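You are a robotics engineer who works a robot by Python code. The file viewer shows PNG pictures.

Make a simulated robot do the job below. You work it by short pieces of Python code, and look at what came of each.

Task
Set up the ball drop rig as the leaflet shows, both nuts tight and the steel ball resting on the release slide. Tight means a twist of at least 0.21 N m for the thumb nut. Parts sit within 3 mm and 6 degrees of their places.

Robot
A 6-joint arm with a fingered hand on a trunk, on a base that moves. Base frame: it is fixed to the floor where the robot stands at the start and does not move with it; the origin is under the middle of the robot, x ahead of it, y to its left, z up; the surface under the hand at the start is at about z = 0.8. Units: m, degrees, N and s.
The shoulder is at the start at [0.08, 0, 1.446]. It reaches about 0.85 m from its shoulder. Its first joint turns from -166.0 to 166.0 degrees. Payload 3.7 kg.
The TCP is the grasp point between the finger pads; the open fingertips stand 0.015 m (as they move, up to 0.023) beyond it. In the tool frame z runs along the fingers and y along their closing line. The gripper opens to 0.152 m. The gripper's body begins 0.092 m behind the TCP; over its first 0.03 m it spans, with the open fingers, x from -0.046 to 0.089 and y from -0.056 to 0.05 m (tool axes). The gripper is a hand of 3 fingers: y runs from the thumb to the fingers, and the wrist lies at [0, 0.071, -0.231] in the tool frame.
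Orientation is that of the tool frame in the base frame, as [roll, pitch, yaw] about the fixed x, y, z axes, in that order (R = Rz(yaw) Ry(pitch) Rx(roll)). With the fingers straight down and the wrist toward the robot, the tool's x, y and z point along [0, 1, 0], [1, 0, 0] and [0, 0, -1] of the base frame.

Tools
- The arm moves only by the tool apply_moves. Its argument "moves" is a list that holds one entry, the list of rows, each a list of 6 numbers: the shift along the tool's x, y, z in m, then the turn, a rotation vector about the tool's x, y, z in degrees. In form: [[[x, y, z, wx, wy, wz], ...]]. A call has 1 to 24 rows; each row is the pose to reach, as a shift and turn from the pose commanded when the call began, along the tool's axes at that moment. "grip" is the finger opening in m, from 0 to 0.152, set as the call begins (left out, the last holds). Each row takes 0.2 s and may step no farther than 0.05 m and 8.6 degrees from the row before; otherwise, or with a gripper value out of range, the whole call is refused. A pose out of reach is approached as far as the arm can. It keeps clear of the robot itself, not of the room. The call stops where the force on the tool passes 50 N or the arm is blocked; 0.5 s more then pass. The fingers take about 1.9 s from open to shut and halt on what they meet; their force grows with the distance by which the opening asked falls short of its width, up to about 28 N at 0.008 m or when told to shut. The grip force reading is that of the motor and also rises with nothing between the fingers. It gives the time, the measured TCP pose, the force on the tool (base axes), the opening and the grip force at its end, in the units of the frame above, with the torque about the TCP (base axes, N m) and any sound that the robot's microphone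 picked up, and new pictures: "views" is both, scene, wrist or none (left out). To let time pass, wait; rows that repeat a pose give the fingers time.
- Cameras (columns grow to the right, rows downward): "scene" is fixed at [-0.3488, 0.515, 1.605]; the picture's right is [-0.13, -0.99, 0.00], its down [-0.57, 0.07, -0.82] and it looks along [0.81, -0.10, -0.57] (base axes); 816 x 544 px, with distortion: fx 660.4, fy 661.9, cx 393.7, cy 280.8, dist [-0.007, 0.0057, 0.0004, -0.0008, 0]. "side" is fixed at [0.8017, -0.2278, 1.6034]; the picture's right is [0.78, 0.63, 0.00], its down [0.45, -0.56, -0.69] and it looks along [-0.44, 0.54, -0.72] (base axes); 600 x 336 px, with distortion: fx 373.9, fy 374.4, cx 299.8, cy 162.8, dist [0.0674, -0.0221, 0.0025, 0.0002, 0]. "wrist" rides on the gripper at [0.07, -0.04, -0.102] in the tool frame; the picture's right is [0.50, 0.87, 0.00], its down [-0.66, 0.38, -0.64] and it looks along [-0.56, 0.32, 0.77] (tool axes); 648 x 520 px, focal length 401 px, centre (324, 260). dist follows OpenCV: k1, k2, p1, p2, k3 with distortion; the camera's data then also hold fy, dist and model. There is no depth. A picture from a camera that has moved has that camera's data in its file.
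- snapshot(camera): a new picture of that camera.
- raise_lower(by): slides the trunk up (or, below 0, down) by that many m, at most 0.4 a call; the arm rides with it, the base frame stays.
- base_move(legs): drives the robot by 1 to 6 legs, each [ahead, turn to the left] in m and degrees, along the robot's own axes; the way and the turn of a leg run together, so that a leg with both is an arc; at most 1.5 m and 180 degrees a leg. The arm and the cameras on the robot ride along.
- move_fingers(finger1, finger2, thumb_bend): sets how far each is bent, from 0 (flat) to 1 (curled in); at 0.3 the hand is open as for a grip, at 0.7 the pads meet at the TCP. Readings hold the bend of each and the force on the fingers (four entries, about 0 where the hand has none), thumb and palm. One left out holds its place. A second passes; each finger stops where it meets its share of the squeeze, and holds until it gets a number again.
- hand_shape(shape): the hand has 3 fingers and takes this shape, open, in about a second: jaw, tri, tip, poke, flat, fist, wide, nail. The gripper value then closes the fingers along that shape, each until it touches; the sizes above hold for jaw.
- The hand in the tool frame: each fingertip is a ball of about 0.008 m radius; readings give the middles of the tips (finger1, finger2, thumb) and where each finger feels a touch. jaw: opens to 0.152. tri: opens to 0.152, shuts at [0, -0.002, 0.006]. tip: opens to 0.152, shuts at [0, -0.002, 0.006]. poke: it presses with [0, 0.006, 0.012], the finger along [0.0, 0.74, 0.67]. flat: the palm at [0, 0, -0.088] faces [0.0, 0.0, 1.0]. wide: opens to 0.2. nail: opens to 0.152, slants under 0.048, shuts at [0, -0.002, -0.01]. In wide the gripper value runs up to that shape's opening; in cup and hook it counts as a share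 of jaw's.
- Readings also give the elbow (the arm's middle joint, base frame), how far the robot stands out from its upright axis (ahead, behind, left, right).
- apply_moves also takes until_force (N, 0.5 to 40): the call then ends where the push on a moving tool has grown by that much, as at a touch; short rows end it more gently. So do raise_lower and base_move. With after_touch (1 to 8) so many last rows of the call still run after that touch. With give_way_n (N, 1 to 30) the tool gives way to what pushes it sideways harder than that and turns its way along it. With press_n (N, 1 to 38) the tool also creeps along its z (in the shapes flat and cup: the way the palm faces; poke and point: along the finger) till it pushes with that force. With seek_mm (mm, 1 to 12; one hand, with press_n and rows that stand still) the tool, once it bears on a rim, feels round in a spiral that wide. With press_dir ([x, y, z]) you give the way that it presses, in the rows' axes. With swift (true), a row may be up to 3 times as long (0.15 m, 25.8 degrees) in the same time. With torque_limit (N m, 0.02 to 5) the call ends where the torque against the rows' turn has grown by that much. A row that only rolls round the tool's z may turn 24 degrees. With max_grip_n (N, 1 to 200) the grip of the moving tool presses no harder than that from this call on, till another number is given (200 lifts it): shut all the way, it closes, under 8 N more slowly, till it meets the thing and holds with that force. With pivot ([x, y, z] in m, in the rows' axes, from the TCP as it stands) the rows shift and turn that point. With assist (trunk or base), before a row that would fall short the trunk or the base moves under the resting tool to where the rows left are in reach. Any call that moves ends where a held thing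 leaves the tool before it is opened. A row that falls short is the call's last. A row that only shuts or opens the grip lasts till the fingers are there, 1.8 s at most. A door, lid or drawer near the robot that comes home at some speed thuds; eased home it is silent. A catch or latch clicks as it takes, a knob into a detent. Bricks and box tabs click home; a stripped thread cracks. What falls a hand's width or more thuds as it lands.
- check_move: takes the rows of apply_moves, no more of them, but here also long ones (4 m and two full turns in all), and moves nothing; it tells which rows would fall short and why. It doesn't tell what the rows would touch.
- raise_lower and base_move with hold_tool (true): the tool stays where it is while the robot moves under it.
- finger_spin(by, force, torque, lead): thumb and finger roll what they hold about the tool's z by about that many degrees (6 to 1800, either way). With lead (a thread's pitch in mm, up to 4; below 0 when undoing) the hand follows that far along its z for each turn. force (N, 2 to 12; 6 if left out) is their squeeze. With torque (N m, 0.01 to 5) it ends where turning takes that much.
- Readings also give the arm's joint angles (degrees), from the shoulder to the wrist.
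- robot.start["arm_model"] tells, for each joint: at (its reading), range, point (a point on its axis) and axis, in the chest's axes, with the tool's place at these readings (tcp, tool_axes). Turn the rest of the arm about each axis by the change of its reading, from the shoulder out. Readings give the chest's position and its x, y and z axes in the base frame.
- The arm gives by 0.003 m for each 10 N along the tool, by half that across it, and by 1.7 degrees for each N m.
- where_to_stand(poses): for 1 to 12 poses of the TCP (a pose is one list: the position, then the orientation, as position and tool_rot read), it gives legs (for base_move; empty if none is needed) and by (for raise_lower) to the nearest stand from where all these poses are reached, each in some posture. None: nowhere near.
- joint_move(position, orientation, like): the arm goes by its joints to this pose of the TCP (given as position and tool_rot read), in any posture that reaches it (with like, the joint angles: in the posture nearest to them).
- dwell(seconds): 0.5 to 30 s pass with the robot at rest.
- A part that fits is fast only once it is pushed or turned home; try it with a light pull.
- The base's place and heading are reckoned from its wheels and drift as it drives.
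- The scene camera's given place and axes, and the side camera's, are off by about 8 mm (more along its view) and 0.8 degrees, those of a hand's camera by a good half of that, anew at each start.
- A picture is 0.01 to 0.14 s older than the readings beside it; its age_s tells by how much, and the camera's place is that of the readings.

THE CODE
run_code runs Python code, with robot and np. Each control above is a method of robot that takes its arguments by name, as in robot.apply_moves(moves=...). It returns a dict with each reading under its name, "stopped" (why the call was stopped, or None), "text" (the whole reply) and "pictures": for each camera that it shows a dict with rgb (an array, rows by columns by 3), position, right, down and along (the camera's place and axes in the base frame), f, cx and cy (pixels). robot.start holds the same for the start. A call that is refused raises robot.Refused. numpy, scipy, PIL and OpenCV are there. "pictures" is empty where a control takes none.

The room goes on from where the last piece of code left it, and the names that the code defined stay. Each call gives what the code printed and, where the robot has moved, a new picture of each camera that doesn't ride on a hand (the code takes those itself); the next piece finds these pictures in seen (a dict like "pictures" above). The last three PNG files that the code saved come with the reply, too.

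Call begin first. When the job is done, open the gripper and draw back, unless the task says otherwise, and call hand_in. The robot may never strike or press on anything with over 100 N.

Request:
begin()

```text
The code runs in /workdir/runs/start0.
time: 0.0
position: [0.5365, -0.038, 0.9226]
tool_rot: [-179.9, 0.1, 90.1]
wrist_force: [0.3, -0.8, -0.7]
wrist_torque: [0.01, 0.01, -0.03]
opening: 0.152
grasp_force: 0.1
shape: jaw
bend: [0.3, 0.3, 0.3]
finger forces: [0.1, 0.0, 0.0, 0.0, 0.0, 0.0]
fingertips: [[0.0732, 0.0421, 0.006], [-0.0725, 0.0424, 0.0064], [0.0002, -0.0838, 0.0059]]
joint angles: [4.1, 50.1, 0.0, 25.1, -2.9, -115.2, -4.4]
elbow: [0.3645, -0.0177, 1.2533]
trunk travel left (down, up): [-0.806, 0.034]
robot x, y, heading: [0.0007, 0.0042, -0.2]
stands out: [0.66, 0.268, 0.304, 0.304]
chest position: [-0.0003, 0.0008, 1.4455]
chest axes: [[1.0, 0.0, 0.0], [0.0, 1.0, 0.0], [0.0, 0.0, 1.0]]
at 0 s; pictures: scene, side
```

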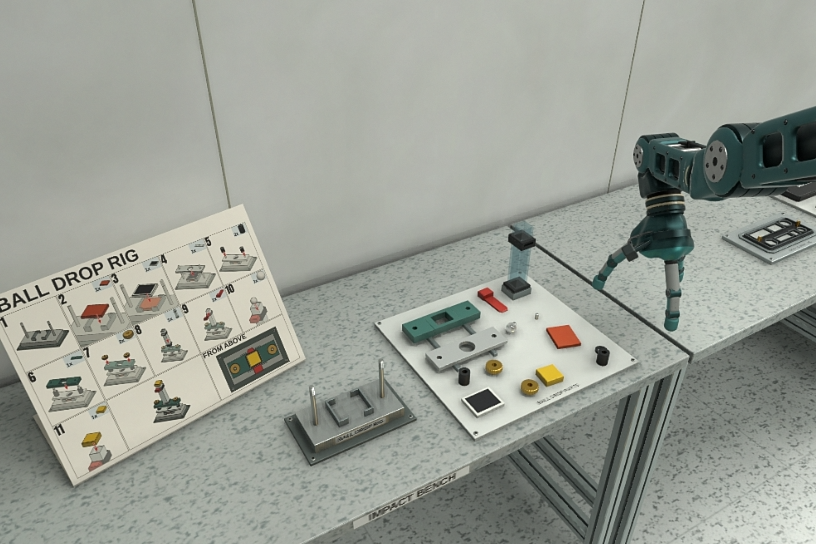

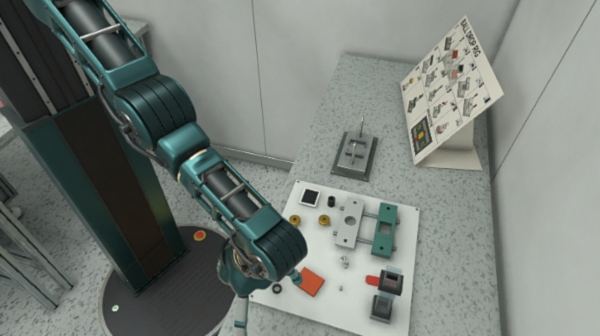

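```python
import numpy as np, cv2, time
from PIL import Image
for k,v in robot.start.items():
    if k!='pictures': print(k, ':', v)
for k,p in robot.start['pictures'].items():
    print(k,{a:b for a,b in p.items() if a!='rgb'})
sc=robot.start['pictures']['scene']['rgb']
def crop(img,x0,y0,x1,y1,s,name):
    im=Image.fromarray(img[y0:y1,x0:x1]).resize((int((x1-x0)*s),int((y1-y0)*s)),Image.BICUBIC); im.save(name)
crop(sc,0,190,320,500,4,'a.png')
crop(sc,270,210,650,480,4,'b.png')
w=robot.snapshot(camera='wrist')
print(w.keys())
Image.fromarray(w['pictures']['wrist']['rgb']).save('c.png')
print({a:b for a,b in w['pictures']['wrist'].items() if a!='rgb'})
```

```text
stopped : None
text : time: 0.0
position: [0.5365, -0.038, 0.9226]
tool_rot: [-179.9, 0.1, 90.1]
wrist_force: [0.3, -0.8, -0.7]
wrist_torque: [0.01, 0.01, -0.03]
opening: 0.152
grasp_force: 0.1
shape: jaw
bend: [0.3, 0.3, 0.3]
finger forces: [0.1, 0.0, 0.0, 0.0, 0.0, 0.0]
fingertips: [[0.0732, 0.0421, 0.006], [-0.0725, 0.0424, 0.0064], [0.0002, -0.0838, 0.0059]]
joint angles: [4.1, 50.1, 0.0, 25.1, -2.9, -115.2, -4.4]
elbow: [0.3645, -0.0177, 1.2533]
trunk travel left (down, up): [-0.806, 0.034]
robot x, y, heading: [0.0007, 0.0042, -0.2]
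stands out: [0.66, 0.268, 0.304, 0.304]
chest position: [-0.0003, 0.0008, 1.4455]
chest axes: [[1.0, 0.0, 0.0], [0.0, 1.0, 0.0], [0.0, 0.0, 1.0]]
time : 0.0
position : [0.5365, -0.038, 0.9226]
tool_rot : [-179.9, 0.1, 90.1]
wrist_force : [0.3, -0.8, -0.7]
wrist_torque : [0.01, 0.01, -0.03]
opening : 0.152
grasp_force : 0.1
shape : jaw
bend : [0.3, 0.3, 0.3]
finger forces : [0.1, 0.0, 0.0, 0.0, 0.0, 0.0]
fingertips : [[0.0732, 0.0421, 0.006], [-0.0725, 0.0424, 0.0064], [0.0002, -0.0838, 0.0059]]
joint angles : [4.1, 50.1, 0.0, 25.1, -2.9, -115.2, -4.4]
elbow : [0.3645, -0.0177, 1.2533]
trunk travel left (down, up) : [-0.806, 0.034]
robot x, y, heading : [0.0007, 0.0042, -0.2]
stands out : [0.66, 0.268, 0.304, 0.304]
chest position : [-0.0003, 0.0008, 1.4455]
chest axes : [[1.0, 0.0, 0.0], [0.0, 1.0, 0.0], [0.0, 0.0, 1.0]]
arm_model : {'at': [4.1, 50.14, 0.0, 25.13, -2.9, -115.17, -4.38], 'range': [[-164.0, 164.0], [-66.0, 124.0], [0.0, 0.0], [2.0, 147.0], [-164.0, 164.0], [-115.0, 55.0], [-172.0, 172.0]], 'point': [[0.0799, 0.0, 0.0983], [0.0799, 0.0, 0.0001], [0.1583, -0.0056, -0.0656], [0.3637, -0.0203, -0.1918], [0.4356, -0.0255, -0.247], [0.6072, -0.0378, -0.2922], [0.5622, -0.0377, -0.3458]], 'axis': [[0.0, 0.0, -1.0], [-0.0714, -0.9974, 0.0], [0.0, 0.0, 0.0], [-0.0714, -0.9974, 0.0], [0.9647, -0.0691, -0.2543], [-0.0585, -0.9971, 0.049], [-0.6428, 0.0001, -0.7661]], 'slides': [False, False, False, False, False, False, False], 'tcp': [0.5365, -0.0377, -0.5228], 'tool_axes': [[0.0, 1.0, 0.0001], [1.0, 0.0, 0.0], [0.0, 0.0001, -1.0]]}
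scene {'position': array([-0.3488,  0.515 ,  1.605 ]), 'right': array([-0.126, -0.992,  0.   ]), 'down': array([-0.5691,  0.0723, -0.8191]), 'along': array([ 0.8126, -0.1032, -0.5736]), 'f': 660.4, 'cx': 393.7, 'cy': 280.8, 'fy': 661.9, 'dist': array([-0.007 ,  0.0057,  0.0004, -0.0008,  0.    ]), 'model': 'radial', 'age_s': 0.102}
wrist {'position': array([0.497 , 0.0312, 1.0269]), 'right': array([8.658e-01, 5.004e-01, 3.000e-04]), 'down': array([ 0.3827, -0.6625,  0.644 ]), 'along': array([ 0.3225, -0.5574, -0.7651]), 'f': 400.9, 'cx': 324.0, 'cy': 260.0, 'age_s': 0.09}
side {'position': array([ 0.8017, -0.2278,  1.6034]), 'right': array([0.7776, 0.6288, 0.    ]), 'down': array([ 0.4526, -0.5597, -0.6942]), 'along': array([-0.4365,  0.5398, -0.7197]), 'f': 373.9, 'cx': 299.8, 'cy': 162.8, 'fy': 374.4, 'dist': array([ 0.0674, -0.0221,  0.0025,  0.0002,  0.    ]), 'model': 'radial', 'age_s': 0.094}
dict_keys(['stopped', 'text', 'taken', 'pictures'])
{'position': array([0.497 , 0.0312, 1.0269]), 'right': array([8.658e-01, 5.004e-01, 3.000e-04]), 'down': array([ 0.3827, -0.6625,  0.644 ]), 'along': array([ 0.3225, -0.5574, -0.7651]), 'f': 400.9, 'cx': 324.0, 'cy': 260.0, 'age_s': 0.09}
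at 0 s; pictures: a.png, b.png, c.png
```

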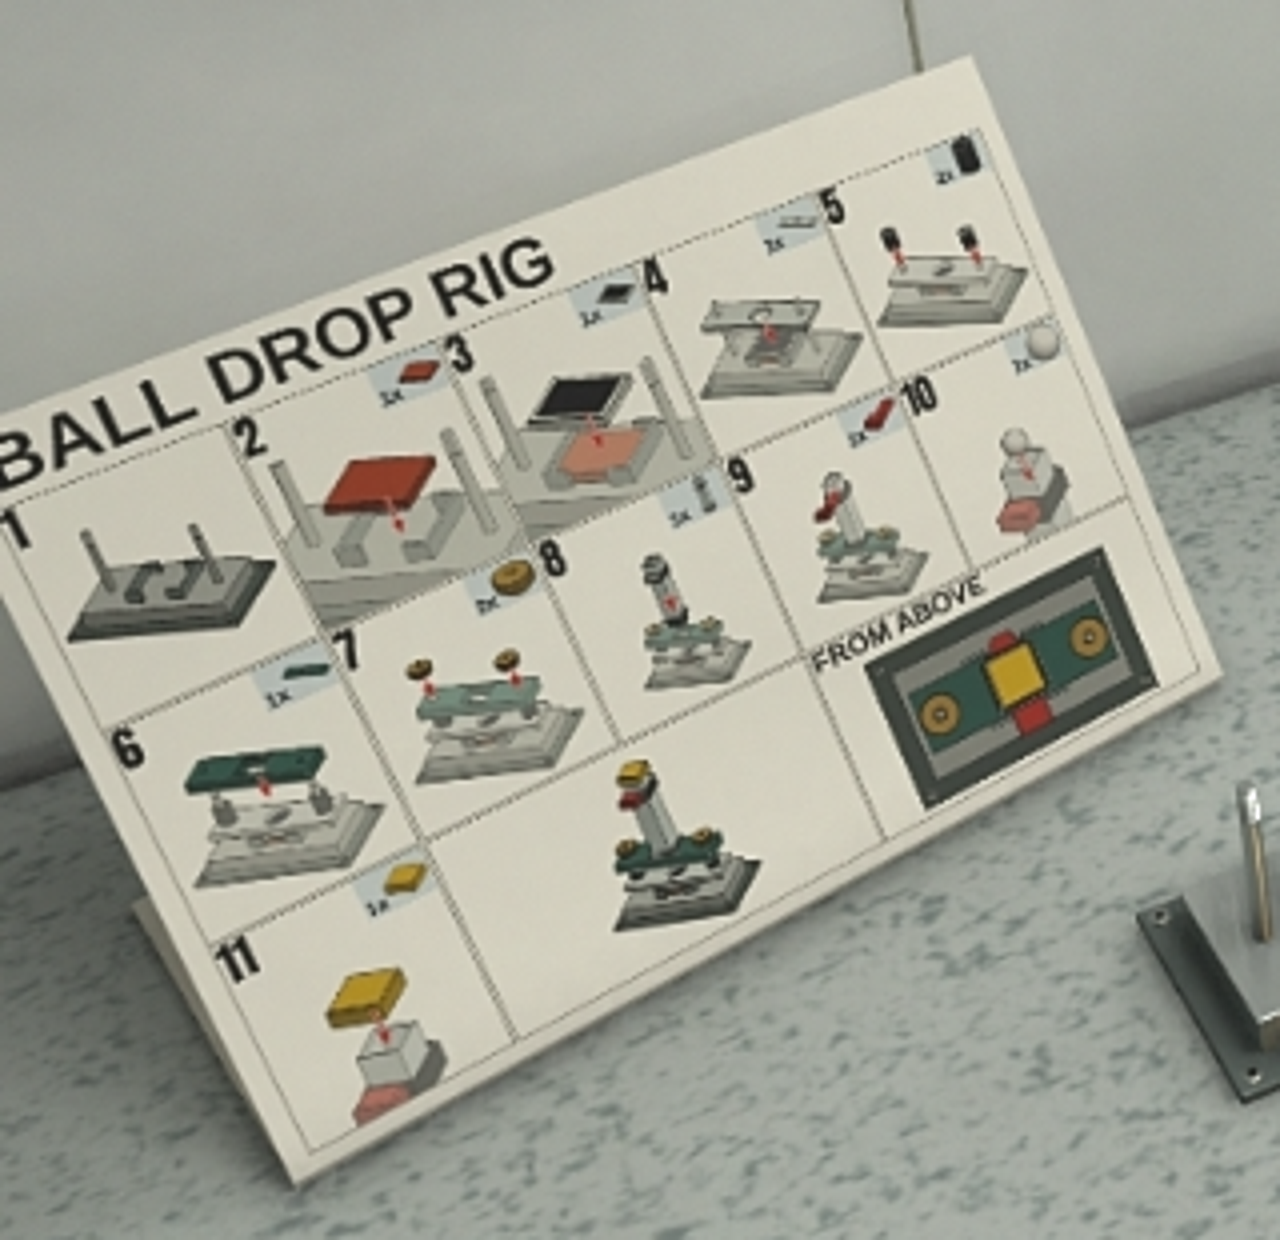

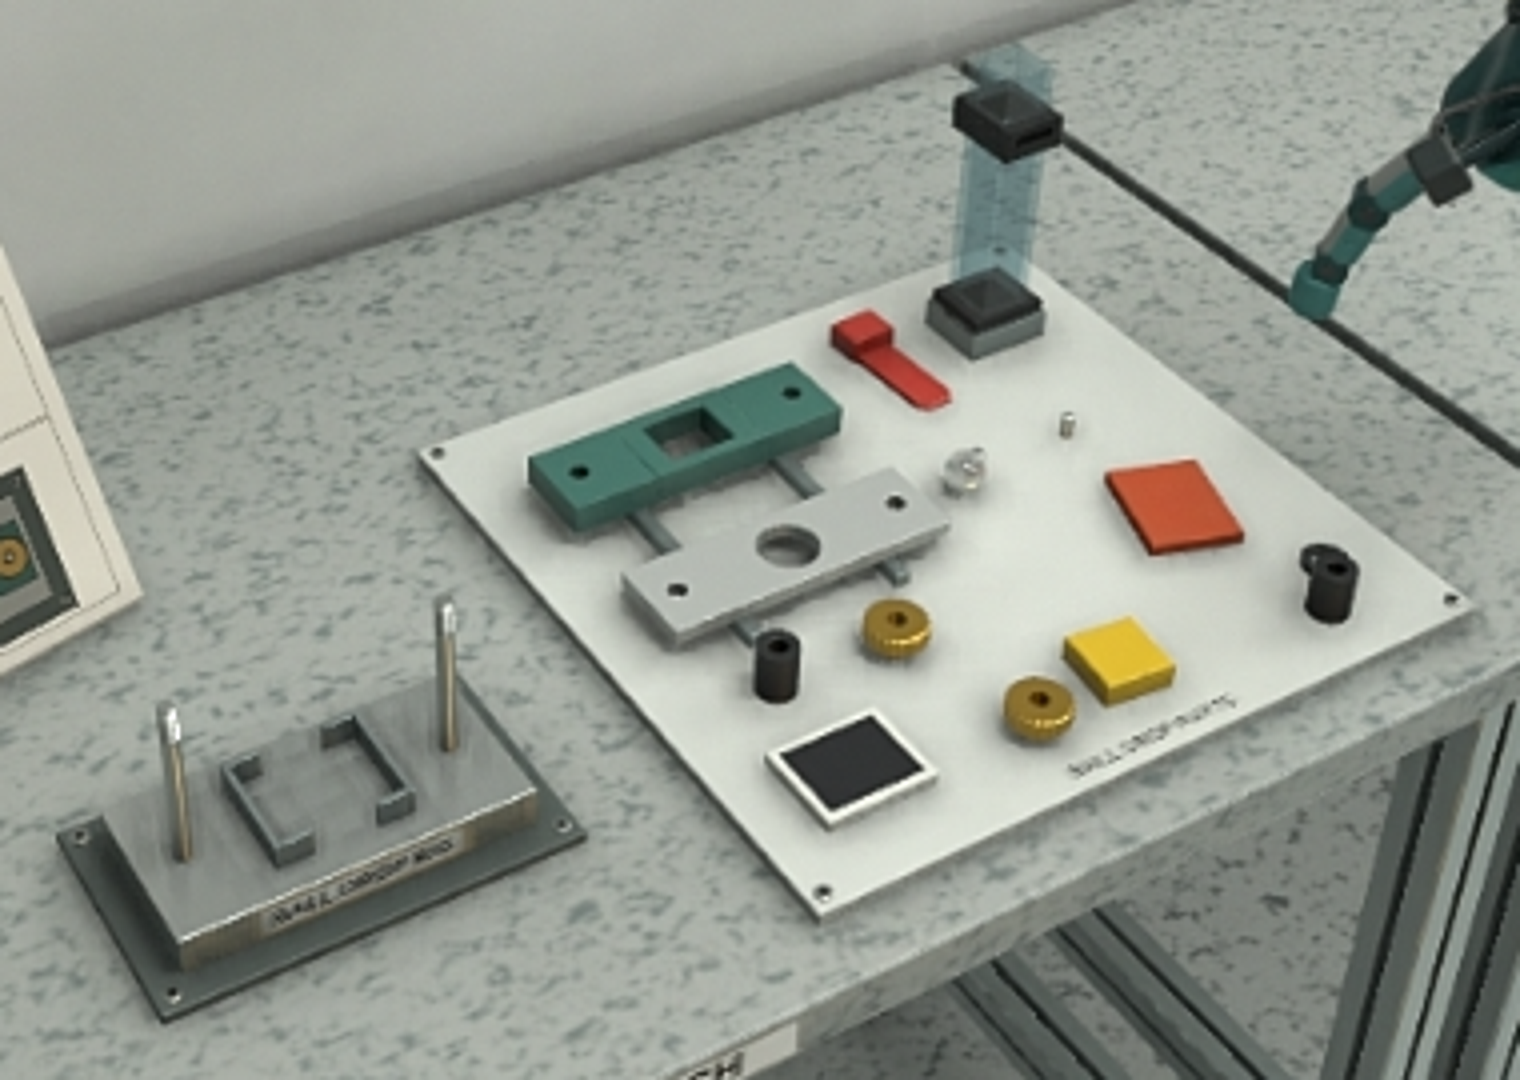

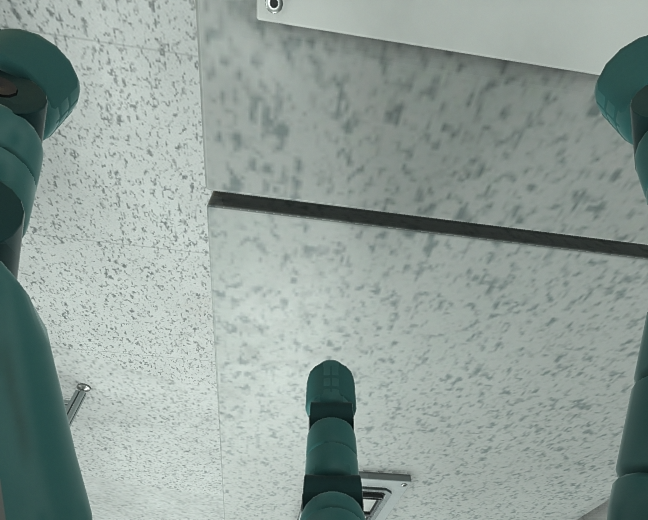

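```python
from scipy.spatial.transform import Rotation as Ro
np.set_printoptions(precision=4,suppress=True,linewidth=150)
def rpy2R(r): return Ro.from_euler('xyz',r,degrees=True).as_matrix()
def R2rpy(R): return Ro.from_matrix(R).as_euler('xyz',degrees=True)
def camK(c):
    return np.array([[c['f'],0,c['cx']],[0,c.get('fy',c['f']),c['cy']],[0,0,1.]]), np.array(c.get('dist',np.zeros(5)),float)
def camR(c): return np.array([c['right'],c['down'],c['along']],float)
def ray(c,u,v):
    K,d=camK(c)
    p=cv2.undistortPoints(np.array([[[u,v]]],float),K,d)[0,0]
    r=camR(c).T@np.array([p[0],p[1],1.]); return np.array(c['position'],float), r/np.linalg.norm(r)
def onz(c,u,v,z):
    o,r=ray(c,u,v); return o+r*(z-o[2])/r[2]
def proj(c,P):
    K,d=camK(c); P=np.atleast_2d(P).astype(float)
    X=(P-np.array(c['position']))@camR(c).T
    return cv2.projectPoints(X,np.zeros(3),np.zeros(3),K,d)[0][:,0,:]
def tri(obs):
    A=np.zeros((3,3));b=np.zeros(3)
    for c,u,v in obs:
        o,r=ray(c,u,v);M=np.eye(3)-np.outer(r,r);A+=M;b+=M@o
    P=np.linalg.solve(A,b)
    return P,[np.round(proj(c,P)[0]-[u,v],1).tolist() for c,u,v in obs]
S0=robot.start['pictures']['scene']; D0=robot.start['pictures']['side']
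def b2s(x,y): return 270+x/4,210+y/4
for n,(x,y,z) in dict(trayA=(437,453,.803),trayB=(823,890,.803),trayC=(1451,598,.803),base1=(80,835,.805),base2=(173,993,.805),base3=(563,824,.805),stud1=(183,858,.825),stud2=(451,748,.825),green=(688,430,.825),grey=(787,545,.82),pad=(1173,505,.808),spec=(851,765,.808),nut1=(897,620,.815),nut2=(1040,700,.815),cap=(1120,652,.815),sp1=(778,640,.828),sp2=(1335,568,.828),ball=(965,470,.812),slide=(862,325,.82),tube=(987,300,.825)).items():
    print(n,onz(S0,*b2s(x,y),z))
print('leaflet',onz(S0,75,486,.8),onz(S0,305,358,.8))
crop(D0['rgb'],240,100,440,336,5,'a.png')
```

```text
trayA [0.6488 0.4165 0.803 ]
trayB [0.3532 0.2938 0.803 ]
trayC [ 0.4868 -0.0279  0.803 ]
base1 [0.4184 0.5876 0.805 ]
base2 [0.3324 0.5523 0.805 ]
base3 [0.3996 0.3918 0.805 ]
stud1 [0.3819 0.5457 0.825 ]
stud2 [0.4284 0.4345 0.825 ]
green [0.6237 0.2986 0.825 ]
grey [0.5414 0.2682 0.82  ]
pad [0.5602 0.0781 0.808 ]
spec [0.4143 0.2681 0.808 ]
nut1 [0.4915 0.2293 0.815 ]
nut2 [0.4348 0.1814 0.815 ]
cap [0.4592 0.1381 0.815 ]
sp1 [0.4718 0.288  0.828 ]
sp2 [0.4862 0.032  0.828 ]
ball [0.5931 0.1699 0.812 ]
slide [0.7033 0.1938 0.82  ]
tube [0.7098 0.1273 0.825 ]
leaflet [0.3291 0.9021 0.8   ] [0.5693 0.5612 0.8   ]
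at 0 s; pictures: a.png
```

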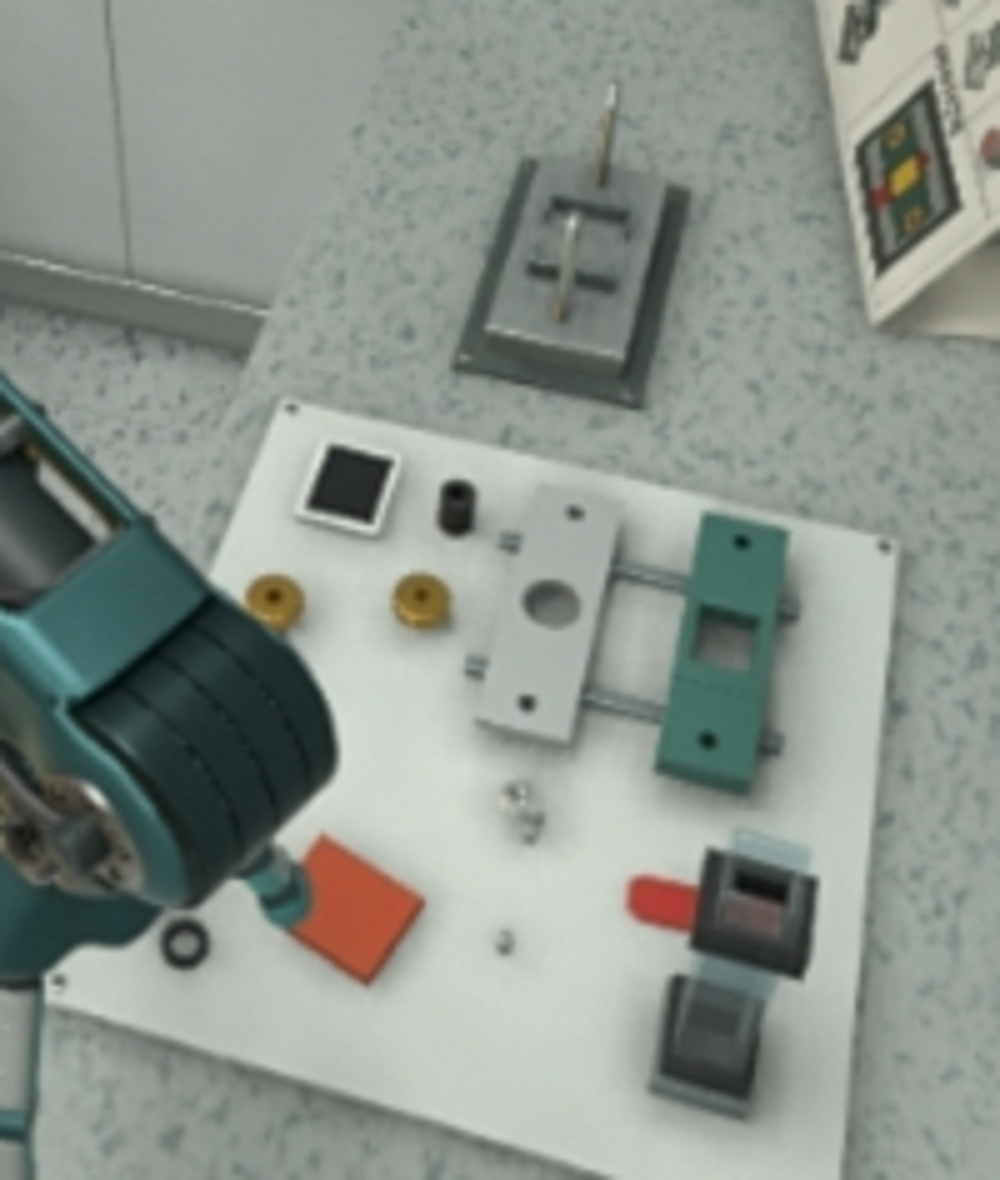

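```python
AM=robot.start['arm_model']
q0=np.array(AM['at']); rng=np.array(AM['range']); JP=np.array(AM['point']); JA=np.array(AM['axis'])
idx=[0,1,3,4,5,6]
def fk(q,chest=np.array([0,0,1.4455]),all=False):
    R=np.eye(3);t=np.zeros(3);pts=[]
    for i in idx:
        a=JA[i]/np.linalg.norm(JA[i]);Ri=Ro.from_rotvec(a*np.radians(q[i]-q0[i])).as_matrix()
        pts.append(R@JP[i]+t+chest)
        t=R@(JP[i]-Ri@JP[i])+t;R=R@Ri
    p=R@np.array(AM['tcp'])+t+chest; Rt=R@np.array(AM['tool_axes']).T
    return (p,Rt,pts) if all else (p,Rt)
from scipy.optimize import least_squares
def ik(p,Rt,qi,chest=np.array([0,0,1.4455])):
    def f(x):
        q=np.zeros(7);q[idx]=x;pp,RR=fk(q,chest)
        return np.r_[(pp-p)*1000,np.degrees(Ro.from_matrix(RR@Rt.T).as_rotvec())*3]
    x0=np.clip(np.array(qi)[idx],rng[idx,0]+.01,rng[idx,1]-.01)
    s=least_squares(f,x0,bounds=(rng[idx,0],rng[idx,1]),max_nfev=60)
    q=np.zeros(7);q[idx]=s.x;return q,np.linalg.norm(s.fun)
def Rdown(yaw): return rpy2R([180,0,yaw])
for nm,P in dict(rig=[.405,.49,.83],righi=[.405,.49,1.03],tube=[.71,.127,.9],spec=[.414,.268,.81],pad=[.56,.078,.81]).items():
  for cz in [1.4455,1.3]:
    print(nm,cz)
    for yaw in range(-180,180,30):
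        best=None
        for qi in [q0,[-40,50,0,60,90,-60,-90],[-40,50,0,60,-90,-60,90],[-40,50,0,60,0,-60,150],[-40,50,0,60,0,-60,-150]]:
            q,e=ik(np.array(P),Rdown(yaw),qi,np.array([0,0,cz]))
            if best is None or e<best[1]-.1: best=(q,e)
            if e<.1:break
        print('  ',yaw,np.round(best[0][idx]),round(best[1],1))
```

```text
rig 1.4455
   -180 [-59.  50.  13. -19. -77. -24.] 93.1
   -150 [-61.  49.  13. -34. -68. -44.] 81.4
   -120 [-62.  48.  14. -46. -56. -63.] 65.2
   -90 [-61.  47.  14. -52. -41. -83.] 48.0
   -60 [ -59.   46.   13.  -47.  -23. -113.] 34.6
   -30 [-56.  46.  13.  10. -14. 167.] 30.2
   0 [-53.  46.  13.  50. -27. 104.] 37.2
   30 [-51.  47.  13.  51. -45.  78.] 52.0
   60 [-51.  48.  13.  43. -59.  58.] 69.3
   90 [-52.  49.  13.  31. -71.  39.] 84.7
   120 [-54.  50.  13.  15. -78.  19.] 95.0
   150 [-57.  50.  13.  -2. -80.  -3.] 98.0
rig 1.3
   -180 [-60.  63.  13. -19. -98. -29.] 49.5
   -150 [-62.  62.  13. -33. -89. -53.] 35.9
   -120 [-63.  61.  14. -41. -76. -76.] 16.9
   -90 [ -63.   54.   29.  -38.  -67. -107.] 0.0
   -60 [ -60.   44.   50.  -22.  -60. -145.] 0.0
   -30 [-55.  42.  54.   6. -56. 172.] 6.3
   0 [-52.  45.  47.  27. -61. 136.] 0.0
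   30 [-50.  61.  13.  42. -65.  95.] 1.3
   60 [-50.  62.  13.  40. -80.  71.] 21.7
   90 [-51.  62.  13.  30. -92.  47.] 39.7
   120 [ -54.   63.   13.   16. -100.   23.] 51.6
   150 [ -57.   63.   13.   -2. -102.   -3.] 55.1
righi 1.4455
   -180 [ -60.   68.   13.  -20. -105.  -31.] 39.0
   -150 [-62.  67.  13. -33. -96. -57.] 24.9
   -120 [-63.  67.  14. -40. -83. -81.] 5.5
   -90 [ -63.   51.   47.  -36.  -79. -117.] 0.0
   -60 [ -60.   44.   61.  -20.  -70. -149.] 0.0
   -30 [-55.  43.  64.   6. -67. 172.] 9.1
   0 [-52.  46.  58.  24. -72. 141.] 0.0
   30 [-50.  54.  41.  38. -81. 109.] 0.0
   60 [-50.  67.  13.  39. -86.  75.] 10.4
   90 [-51.  67.  13.  31. -99.  51.] 28.9
   120 [ -54.   68.   13.   16. -107.   25.] 41.2
   150 [ -57.   68.   13.   -2. -109.   -3.] 44.8
righi 1.3
   -180 [ -60.   86.    3.  -21. -115.  -35.] 26.2
   -150 [ -62.   81.   14.  -36. -111.  -66.] 9.8
   -120 [ -63.   68.   42.  -42. -107. -101.] 0.0
   -90 [ -63.   59.   62.  -35.  -98. -130.] 0.0
   -60 [ -60.   54.   74.  -19.  -92. -157.] 0.0
   -30 [-56.  53.  76.   5. -89. 172.] 15.2
   0 [-52.  55.  72.  23. -93. 150.] 0.0
   30 [ -50.   61.   59.   38. -101.  123.] 0.0
   60 [ -50.   72.   34.   42. -108.   92.] 0.0
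   90 [ -51.   81.   13.   33. -114.   59.] 14.0
   120 [ -54.   86.    2.   17. -115.   28.] 29.7
   150 [ -57.   85.    2.   -2. -115.   -4.] 38.5
tube 1.4455
   -180 [-16.  55.  14. -39. -66. -57.] 79.9
   -150 [-16.  54.  14. -47. -52. -78.] 61.6
   -120 [ -15.   54.   14.  -46.  -36. -104.] 45.0
   -90 [ -13.   53.   13.  -21.  -21. -151.] 35.2
   -60 [-10.  53.  13.  31. -24. 136.] 36.6
   -30 [ -7.  54.  13.  47. -40.  97.] 48.6
   0 [ -6.  55.  13.  46. -55.  73.] 66.1
   30 [ -7.  56.  13.  37. -69.  52.] 84.0
   60 [ -8.  57.  13.  23. -79.  31.] 98.0
   90 [-10.  57.  13.   7. -84.   9.] 105.3
   120 [-13.  57.  13. -11. -83. -14.] 104.2
   150 [-15.  56.  13. -27. -77. -36.] 95.1
tube 1.3
   -180 [-17.  69.  13. -38. -84. -68.] 44.4
   -150 [-17.  68.  13. -41. -70. -92.] 23.9
   -120 [ -16.   68.   13.  -34.  -55. -121.] 5.2
   -90 [ -13.   59.   33.  -10.  -54. -164.] 0.0
   -60 [ -9.  60.  30.  16. -54. 154.] 0.0
   -30 [ -6.  68.  13.  37. -58. 113.] 9.2
   0 [ -5.  68.  13.  41. -73.  86.] 28.9
   30 [ -6.  69.  13.  36. -87.  62.] 49.0
   60 [ -8.  70.  13.  24. -98.  37.] 64.9
   90 [ -10.   70.   13.    7. -103.   11.] 73.1
   120 [ -13.   70.   13.  -11. -102.  -17.] 71.9
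   150 [-16.  69.  13. -27. -95. -43.] 61.6
spec 1.4455
   -180 [-45.  43.  13. -27. -85. -35.] 11.1
   -150 [-48.  35.  29. -38. -81. -60.] 0.0
   -120 [-48.  23.  51. -42. -70. -89.] 0.0
   -90 [ -45.   16.   63.  -35.  -54. -120.] 0.0
   -60 [ -40.   12.   68.  -10.  -41. -164.] 0.0
   -30 [-35.  13.  67.  23. -45. 143.] 0.0
   0 [-31.  18.  59.  39. -61. 106.] 0.0
   30 [-29.  27.  44.  41. -76.  77.] 0.0
   60 [-31.  43.  13.  35. -80.  47.] 3.1
   90 [-34.  44.  13.  21. -88.  27.] 15.7
   120 [-38.  44.  13.   5. -92.   6.] 21.7
   150 [-42.  44.  13. -12. -91. -15.] 20.1
spec 1.3
   -180 [ -45.   47.   33.  -30. -115.  -51.] 35.3
   -150 [ -48.   26.   78.  -41. -112.  -86.] 0.0
   -120 [ -48.   20.   89.  -39.  -97. -111.] 0.0
   -90 [ -45.   14.   97.  -28.  -82. -138.] 0.0
   -60 [ -40.   12.  101.   -7.  -73. -170.] 0.0
   -30 [-35.  12. 100.  16. -76. 156.] 0.0
   0 [-31.  16.  94.  34. -88. 126.] 0.0
   30 [ -29.   22.   84.   41. -103.  100.] 0.0
   60 [ -31.   28.   73.   39. -115.   76.] 12.3
   90 [ -33.   54.   19.   23. -115.   36.] 32.9
   120 [ -37.   62.    2.    5. -110.    7.] 24.7
   150 [ -42.   62.    2.  -12. -109.  -18.] 26.5
pad 1.4455
   -180 [-17.  44.  14. -40. -69. -54.] 25.3
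   -150 [-17.  43.  14. -49. -55. -74.] 7.2
   -120 [ -15.   30.   38.  -40.  -45. -112.] 0.0
   -90 [ -11.   25.   47.  -12.  -34. -161.] 0.0
   -60 [ -6.  26.  45.  26. -37. 140.] 0.0
   -30 [ -2.  35.  29.  45. -50.  96.] 0.0
   0 [ -1.  43.  13.  46. -61.  66.] 14.4
   30 [ -2.  44.  13.  35. -74.  47.] 31.6
   60 [ -5.  45.  13.  21. -82.  27.] 44.4
   90 [ -8.  46.  13.   5. -86.   7.] 50.5
   120 [-12.  46.  13. -12. -85. -15.] 49.0
   150 [-15.  45.  13. -27. -79. -35.] 40.1
pad 1.3
   -180 [ -17.   38.   57.  -39. -105.  -80.] 0.0
   -150 [ -17.   30.   71.  -39.  -91. -107.] 0.0
   -120 [ -15.   24.   81.  -28.  -77. -136.] 0.0
   -90 [ -11.   21.   86.   -7.  -68. -169.] 0.0
   -60 [ -6.  22.  85.  16. -70. 155.] 0.0
   -30 [ -2.  26.  78.  33. -82. 124.] 0.0
   0 [ -1.  33.  66.  40. -96.  97.] 0.0
   30 [  -2.   42.   50.   37. -109.   69.] 0.0
   60 [  -5.   52.   29.   23. -114.   38.] 0.0
   90 [  -8.   59.   13.    6. -111.    8.] 3.9
   120 [ -12.   59.   13.  -12. -110.  -18.] 2.2
   150 [ -15.   48.   38.  -30. -113.  -50.] 0.0
at 0 s; pictures: none, as the robot has not moved
```

```python
def seed(psi,az=0):
    j7=((90-psi+180)%360-180)
    return [-az,35,0,60,35*np.sin(np.radians(j7)),-80,j7*0.98]
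psis=list(range(-80,270,15))
print('psi      ',' '.join('%4d'%p for p in psis))
for rho in [0.3,0.36,0.42,0.5,0.58,0.65]:
    for dz in [0.66,0.58,0.5,0.42,0.34]:
        row=[]
        for psi in psis:
            q,e=ik(np.array([0.08+rho,0,1.4455-dz]),Rdown(psi),seed(psi))
            row.append('%4d'%q[5] if e<.2 else '   .')
        print(rho,dz,' '.join(row))
    print()
```

```text
psi        -80  -65  -50  -35  -20   -5   10   25   40   55   70   85  100  115  130  145  160  175  190  205  220  235  250  265
0.3 0.66  -39  -46  -56  -66  -76  -85  -93 -100 -105 -108 -111 -112 -112 -110 -107 -103  -98  -91  -82  -73  -63  -53  -43  -38
0.3 0.58  -57  -62  -71  -80  -90  -99 -108    .    .    .    .    .    .    .    .    . -113 -105  -96  -87  -77  -68  -60    .
0.3 0.5  -74  -79  -86  -94 -103 -112    .    .    .    .    .    .    .    .    .    .    .    . -109 -100  -91  -83  -77    .
0.3 0.42  -93  -97 -102 -109    .    .    .    .    .    .    .    .    .    .    .    .    .    .    . -114 -107 -100  -95    .
0.3 0.34    .    .    .    .    .    .    .    .    .    .    .    .    .    .    .    .    .    .    .    .    .    .    .    .

0.36 0.66  -39  -45  -54  -63  -73  -81  -88  -93  -96  -97  -95    .    .  -96  -97  -95  -91  -86  -78  -70  -60  -51  -42  -38
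0.36 0.58  -57  -61  -69  -78  -87  -96 -104 -111    .    .    .    .    .    .    .    . -109 -101  -93  -84  -75  -66  -59    .
0.36 0.5  -74  -78  -84  -92 -100 -109    .    .    .    .    .    .    .    .    .    .    . -114 -106  -97  -89  -82  -76    .
0.36 0.42  -91  -94  -99 -106 -113    .    .    .    .    .    .    .    .    .    .    .    .    .    . -110 -103  -97  -93    .
0.36 0.34    . -112    .    .    .    .    .    .    .    .    .    .    .    .    .    .    .    .    .    .    . -113 -111    .

0.42 0.66  -35  -41  -49  -58  -66  -71    .    .    .    .    .    .    .    .    .    .    .    .  -70  -63  -55  -46  -39  -34
0.42 0.58  -54  -59  -66  -74  -83  -91  -98 -103 -108 -110 -110 -110 -110 -110 -109 -106 -102  -96  -88  -80  -71  -63  -57    .
0.42 0.5  -71  -75  -81  -88  -96 -104 -112    .    .    .    .    .    .    .    .    .    . -109 -101  -93  -85  -79  -73    .
0.42 0.42  -88  -90  -95 -101 -108    .    .    .    .    .    .    .    .    .    .    .    .    . -113 -106  -99  -93  -89    .
0.42 0.34    . -105 -109 -113    .    .    .    .    .    .    .    .    .    .    .    .    .    .    .    . -112 -107 -105    .

0.5 0.66    .    .    .    .    .    .    .    .    .    .    .    .    .    .    .    .    .    .    .    .    .    .    .    .
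0.5 0.58  -47  -51  -57  -64  -70    .    .    .    .    .    .    .    .    .    .    .    .    .  -72  -69  -62  -55  -49  -46
0.5 0.5  -64  -68  -73  -80  -87  -94 -100 -103    .    .    .    .    .    .    . -100 -102  -98  -92  -85  -78  -71  -66    .
0.5 0.42  -80  -82  -87  -93  -99 -106 -113    .    .    .    .    .    .    .    .    .    . -111 -104  -97  -91  -85  -81    .
0.5 0.34  -94  -96  -99 -104 -110    .    .    .    .    .    .    .    .    .    .    .    .    . -114 -108 -102  -98  -95    .

0.58 0.66    .    .    .    .    .    .    .    .    .    .    .    .    .    .    .    .    .    .    .    .    .    .    .    .
0.58 0.58    .    .    .    .    .    .    .    .    .    .    .    .    .    .    .    .    .    .    .    .    .    .    .    .
0.58 0.5  -51  -54  -58  -60    .    .    .    .    .    .    .    .    .    .    .    .    .    .    .    .  -60  -57  -53    .
0.58 0.42  -68  -70  -74  -79  -84    .    .    .    .    .    .    .    .    .    .    .    .    .  -85  -83  -78  -73  -69    .
0.58 0.34  -81  -83  -87  -91  -96 -101 -100    .    .    .    .    .    .    .    .    .    . -102  -99  -95  -90  -85  -82    .

0.65 0.66    .    .    .    .    .    .    .    .    .    .    .    .    .    .    .    .    .    .    .    .    .    .    .    .
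0.65 0.58    .    .    .    .    .    .    .    .    .    .    .    .    .    .    .    .    .    .    .    .    .    .    .    .
0.65 0.5    .    .    .    .    .    .    .    .    .    .    .    .    .    .    .    .    .    .    .    .    .    .    .    .
0.65 0.42    .    .    .    .    .    .    .    .    .    .    .    .    .    .    .    .    .    .    .    .    .    .    .    .
0.65 0.34  -62  -63    .    .    .    .    .    .    .    .    .    .    .    .    .    .    .    .    .    .    .  -63  -63    .
at 0 s; pictures: none, as the robot has not moved
```

```python
print('corner',onz(S0,690,357,.8),'edge',onz(S0,330,530,.8))
for z in [.76,.74]: print('leg',onz(S0,640,400,z),onz(S0,668,385,z))
crop(sc,480,330,816,544,3,'a.png')
LAST=dict(robot.start)
def pose(r=None):
    r=r or LAST; return np.array(r['position'],float), rpy2R(r['tool_rot'])
CMD=list(pose())
def upd(r,resync=False):
    global LAST
    LAST=r
    if resync or r.get('stopped'): CMD[0],CMD[1]=pose(r)
    return r
def brief(r=None):
    r=r or LAST
    print('t',r['time'],'pos',r['position'],'rot',r['tool_rot'],'F',r['wrist_force'],'T',r['wrist_torque'],'open',r['opening'],'gf',r['grasp_force'],'ff',r['finger forces'],'q',r['joint angles'],'STOP' if r['stopped'] else '',r['stopped'] or '')
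def rows_to(p,R,step=.04,astep=7.5,n=None):
    p0,R0=CMD
    d=R0.T@(np.array(p,float)-p0); w=np.degrees(Ro.from_matrix(R0.T@R).as_rotvec())
    if n is None: n=max(1,int(np.ceil(np.linalg.norm(d)/step-1e-9)),int(np.ceil(np.linalg.norm(w)/astep-1e-9)))
    return [list(map(float,np.r_[d*i/n,w*i/n])) for i in range(1,n+1)]
def go(p=None,R=None,step=.04,astep=7.5,hold=0,**kw):
    p=CMD[0].copy() if p is None else np.array(p,float)
    R=CMD[1].copy() if R is None else (Rdown(R) if np.isscalar(R) else R)
    while True:
        rows=rows_to(p,R,step,astep)
        last=len(rows)+hold<=24
        rows=rows+[rows[-1]]*hold if last else rows[:min(24,len(rows)-1)]
        r=robot.apply_moves(moves=[rows],**kw)
        e=np.array(rows[-1]); CMD[0]=CMD[0]+CMD[1]@e[:3]; CMD[1]=CMD[1]@Ro.from_rotvec(np.radians(e[3:])).as_matrix()
        upd(r)
        if last or r['stopped']: return r
def chk(p,R):
    R=Rdown(R) if np.isscalar(R) else R
    return robot.check_move(moves=[rows_to(p,R,n=4)])['text']
CMD=[np.array([0.5365,-0.0377,0.9226]),Rdown(90)]
print(chk([0.50,-0.06,0.95],20))
print(chk([0.50,-0.06,1.02],-10))
```

```text
corner [ 0.4831 -0.1369  0.8   ] edge [0.2083 0.5329 0.8   ]
leg [ 0.4278 -0.0249  0.76  ] [ 0.4574 -0.0919  0.76  ]
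leg [ 0.4462 -0.0377  0.74  ] [ 0.4765 -0.1063  0.74  ]
would fall short: row 1, 2, 3, 4 (row 1: joint 5 at its end (1 is at the shoulder); short by 0.012 m and 15.0 degrees; no clear posture reaches the last pose from here; it does with the tool turned by [-6.0, -14.0, 0.0] degrees about the base axes; with assist the robot looks for a place from which the rows are in reach)
fingertips at the last pose, as now bent (base frame): [[0.583, -0.075, 0.944], [0.446, -0.124, 0.944], [0.471, 0.019, 0.944]]
would fall short: row 1, 2, 3, 4 (row 1: joint 5 at its end (1 is at the shoulder); short by 0.025 m and 23.0 degrees; no clear posture reaches the last pose from here; it does with the base -0.1 m ahead and 0.0 to the left; it does with the tool turned by [15.0, -3.0, 0.0] degrees about the base axes; with assist the robot looks for a place from which the rows are in reach)
fingertips at the last pose, as now bent (base frame): [[0.565, -0.114, 1.014], [0.421, -0.089, 1.014], [0.515, 0.023, 1.014]]
at 0 s; pictures: scene, side, a.png
```

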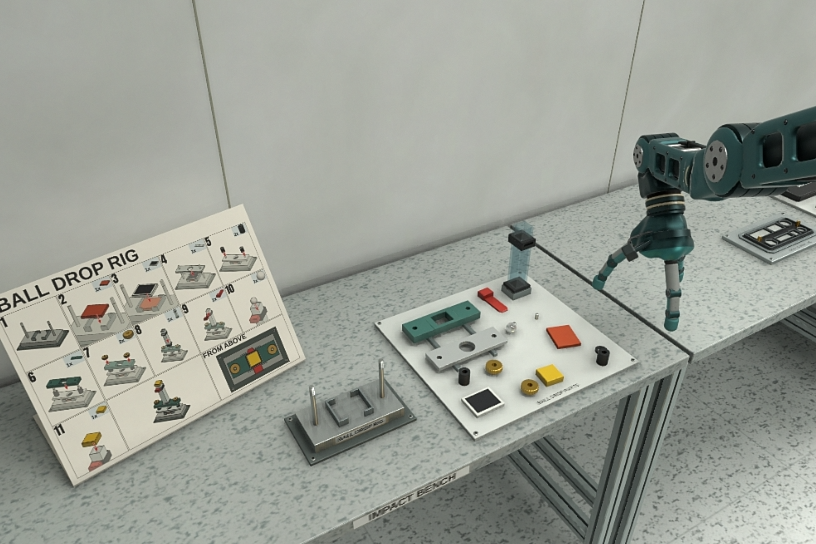

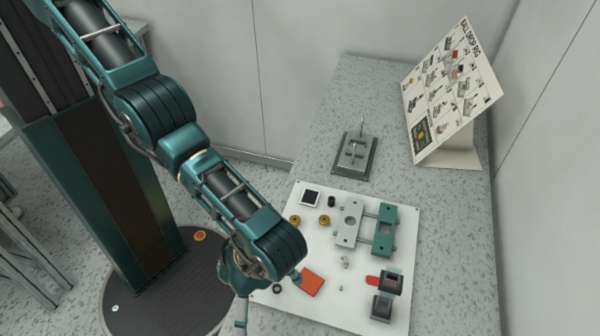

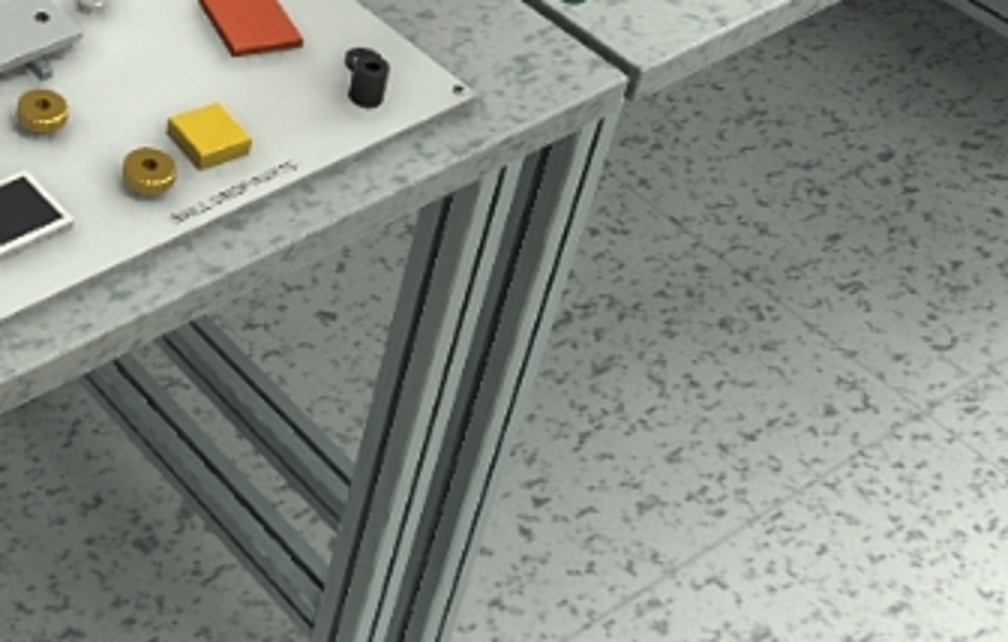

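```python
def grip(w,n=1,**kw):
    r=robot.apply_moves(moves=[[[0,0,0,0,0,0]]*n],grip=float(w),**kw); return upd(r)
ims=[]
for sh in ['jaw','tri','tip','nail']:
    r=upd(robot.hand_shape(shape=sh))
    for w in [0.08,0.05,0.03,0.015,0.0]:
        r=grip(w,views='wrist')
        print(sh,w,r['opening'],r['bend'],r['fingertips'],r['grasp_force'])
        if w in(0.05,0.015): ims.append(r['pictures']['wrist']['rgb'])
print(r['text'])
Image.fromarray(np.vstack([np.hstack(ims[0::2]),np.hstack(ims[1::2])])).resize((1944,780)).save('a.png')
```

```text
jaw 0.08 0.0779 [0.5, 0.5, 0.49] [[0.0405, 0.0236, 0.0061], [-0.041, 0.0247, 0.0066], [0.0, -0.0484, 0.0061]] 0.0
jaw 0.05 0.0489 [0.57, 0.57, 0.57] [[0.0279, 0.0158, 0.0061], [-0.0287, 0.0161, 0.0061], [0.0, -0.0333, 0.0059]] 0.0
jaw 0.03 0.0283 [0.68, 0.68, 0.63] [[0.0128, 0.0087, 0.0026], [-0.0137, 0.0083, 0.0035], [-0.0002, -0.0194, 0.0049]] 0.0
jaw 0.015 0.0153 [0.7, 0.7, 0.66] [[0.0096, 0.0056, 0.0033], [-0.0087, 0.0046, 0.0027], [0.0002, -0.0113, 0.0043]] 0.1
jaw 0.0 0.0 [0.71, 0.71, 0.7] [[0.0056, 0.0023, 0.0053], [-0.0057, 0.0032, 0.0062], [0.0005, -0.0055, 0.006]] 28.2
tri 0.08 0.0774 [0.5, 0.5, 0.49] [[0.04, 0.0228, 0.0057], [-0.0395, 0.0224, 0.0068], [0.0001, -0.0466, 0.0059]] 0.0
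tri 0.05 0.0495 [0.57, 0.57, 0.57] [[0.0288, 0.0159, 0.0062], [-0.0281, 0.0161, 0.0059], [0.0007, -0.0333, 0.0062]] 0.1
tri 0.03 0.031 [0.63, 0.63, 0.62] [[0.0197, 0.0111, 0.0052], [-0.0187, 0.0107, 0.0063], [-0.0006, -0.0226, 0.0066]] 0.0
tri 0.015 0.0137 [0.67, 0.67, 0.66] [[0.0127, 0.0073, 0.0061], [-0.0136, 0.0066, 0.0064], [-0.0004, -0.0161, 0.0059]] 0.0
tri 0.0 0.0 [0.7, 0.7, 0.7] [[0.0061, 0.0032, 0.0061], [-0.0062, 0.0029, 0.0058], [-0.0006, -0.0069, 0.0062]] 27.7
tip 0.08 0.0794 [0.49, 0.49, 0.49] [[0.0409, 0.024, 0.0065], [-0.0406, 0.0243, 0.0058], [0.0002, -0.0488, 0.0057]] 0.0
tip 0.05 0.0487 [0.57, 0.57, 0.57] [[0.0278, 0.0164, 0.0055], [-0.0286, 0.016, 0.0061], [0.0006, -0.0341, 0.0063]] 0.0
tip 0.03 0.0314 [0.62, 0.62, 0.62] [[0.0195, 0.0122, 0.0067], [-0.0203, 0.0122, 0.0066], [0.0005, -0.0243, 0.0061]] 0.1
tip 0.015 0.015 [0.67, 0.67, 0.66] [[0.0132, 0.0081, 0.0059], [-0.0136, 0.0083, 0.0064], [-0.0007, -0.0162, 0.0058]] 0.1
tip 0.0 0.0 [0.71, 0.71, 0.7] [[0.0053, 0.0033, 0.0066], [-0.0064, 0.0042, 0.0055], [0.0, -0.0059, 0.0053]] 28.3
nail 0.08 0.08 [0.49, 0.49, 0.49] [[0.0419, 0.0242, 0.0059], [-0.0422, 0.0233, 0.0061], [0.0004, -0.048, 0.006]] 0.0
nail 0.05 0.0446 [0.64, 0.64, 0.5] [[0.0256, 0.0138, -0.0084], [-0.0245, 0.0144, -0.0094], [0.0, -0.0314, -0.0072]] 0.0
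nail 0.03 0.0299 [0.68, 0.68, 0.54] [[0.0202, 0.0114, -0.0099], [-0.0197, 0.0109, -0.0094], [0.0, -0.0223, -0.0101]] 0.0
nail 0.015 0.0139 [0.72, 0.72, 0.58] [[0.0123, 0.0073, -0.0097], [-0.013, 0.0071, -0.0104], [0.0, -0.0151, -0.0102]] 0.2
nail 0.0 0.0001 [0.75, 0.75, 0.88] [[0.0057, 0.0031, -0.0101], [-0.0061, 0.0042, -0.0096], [-0.0002, -0.0068, -0.0104]] 27.2
time: 32.5
position: [0.5365, -0.0379, 0.9226]
tool_rot: [-179.9, 0.1, 90.1]
wrist_force: [0.0, 0.3, 0.4]
mean force: [-0.27, 0.17, 0.07]
wrist_torque: [0.05, -0.04, 0.03]
opening: 0.0001
grasp_force: 27.2
shape: nail
bend: [0.75, 0.75, 0.88]
finger forces: [0.0, 0.1, 0.0, 0.0, 0.0, 0.0]
fingertips: [[0.0057, 0.0031, -0.0101], [-0.0061, 0.0042, -0.0096], [-0.0002, -0.0068, -0.0104]]
joint angles: [4.1, 50.1, 0.0, 25.1, -2.9, -115.2, -4.4]
elbow: [0.3645, -0.0177, 1.2533]
joints allow a turn about the tool's z of: [170.0, -170.0]
trunk travel left (down, up): [-0.806, 0.034]
robot x, y, heading: [0.0007, 0.0042, -0.2]
stands out: [0.66, 0.268, 0.304, 0.304]
chest position: [-0.0003, 0.0008, 1.4455]
chest axes: [[1.0, 0.0, -0.0001], [0.0, 1.0, 0.0], [0.0001, 0.0, 1.0]]
at 33 s; pictures: scene, side, a.png
```

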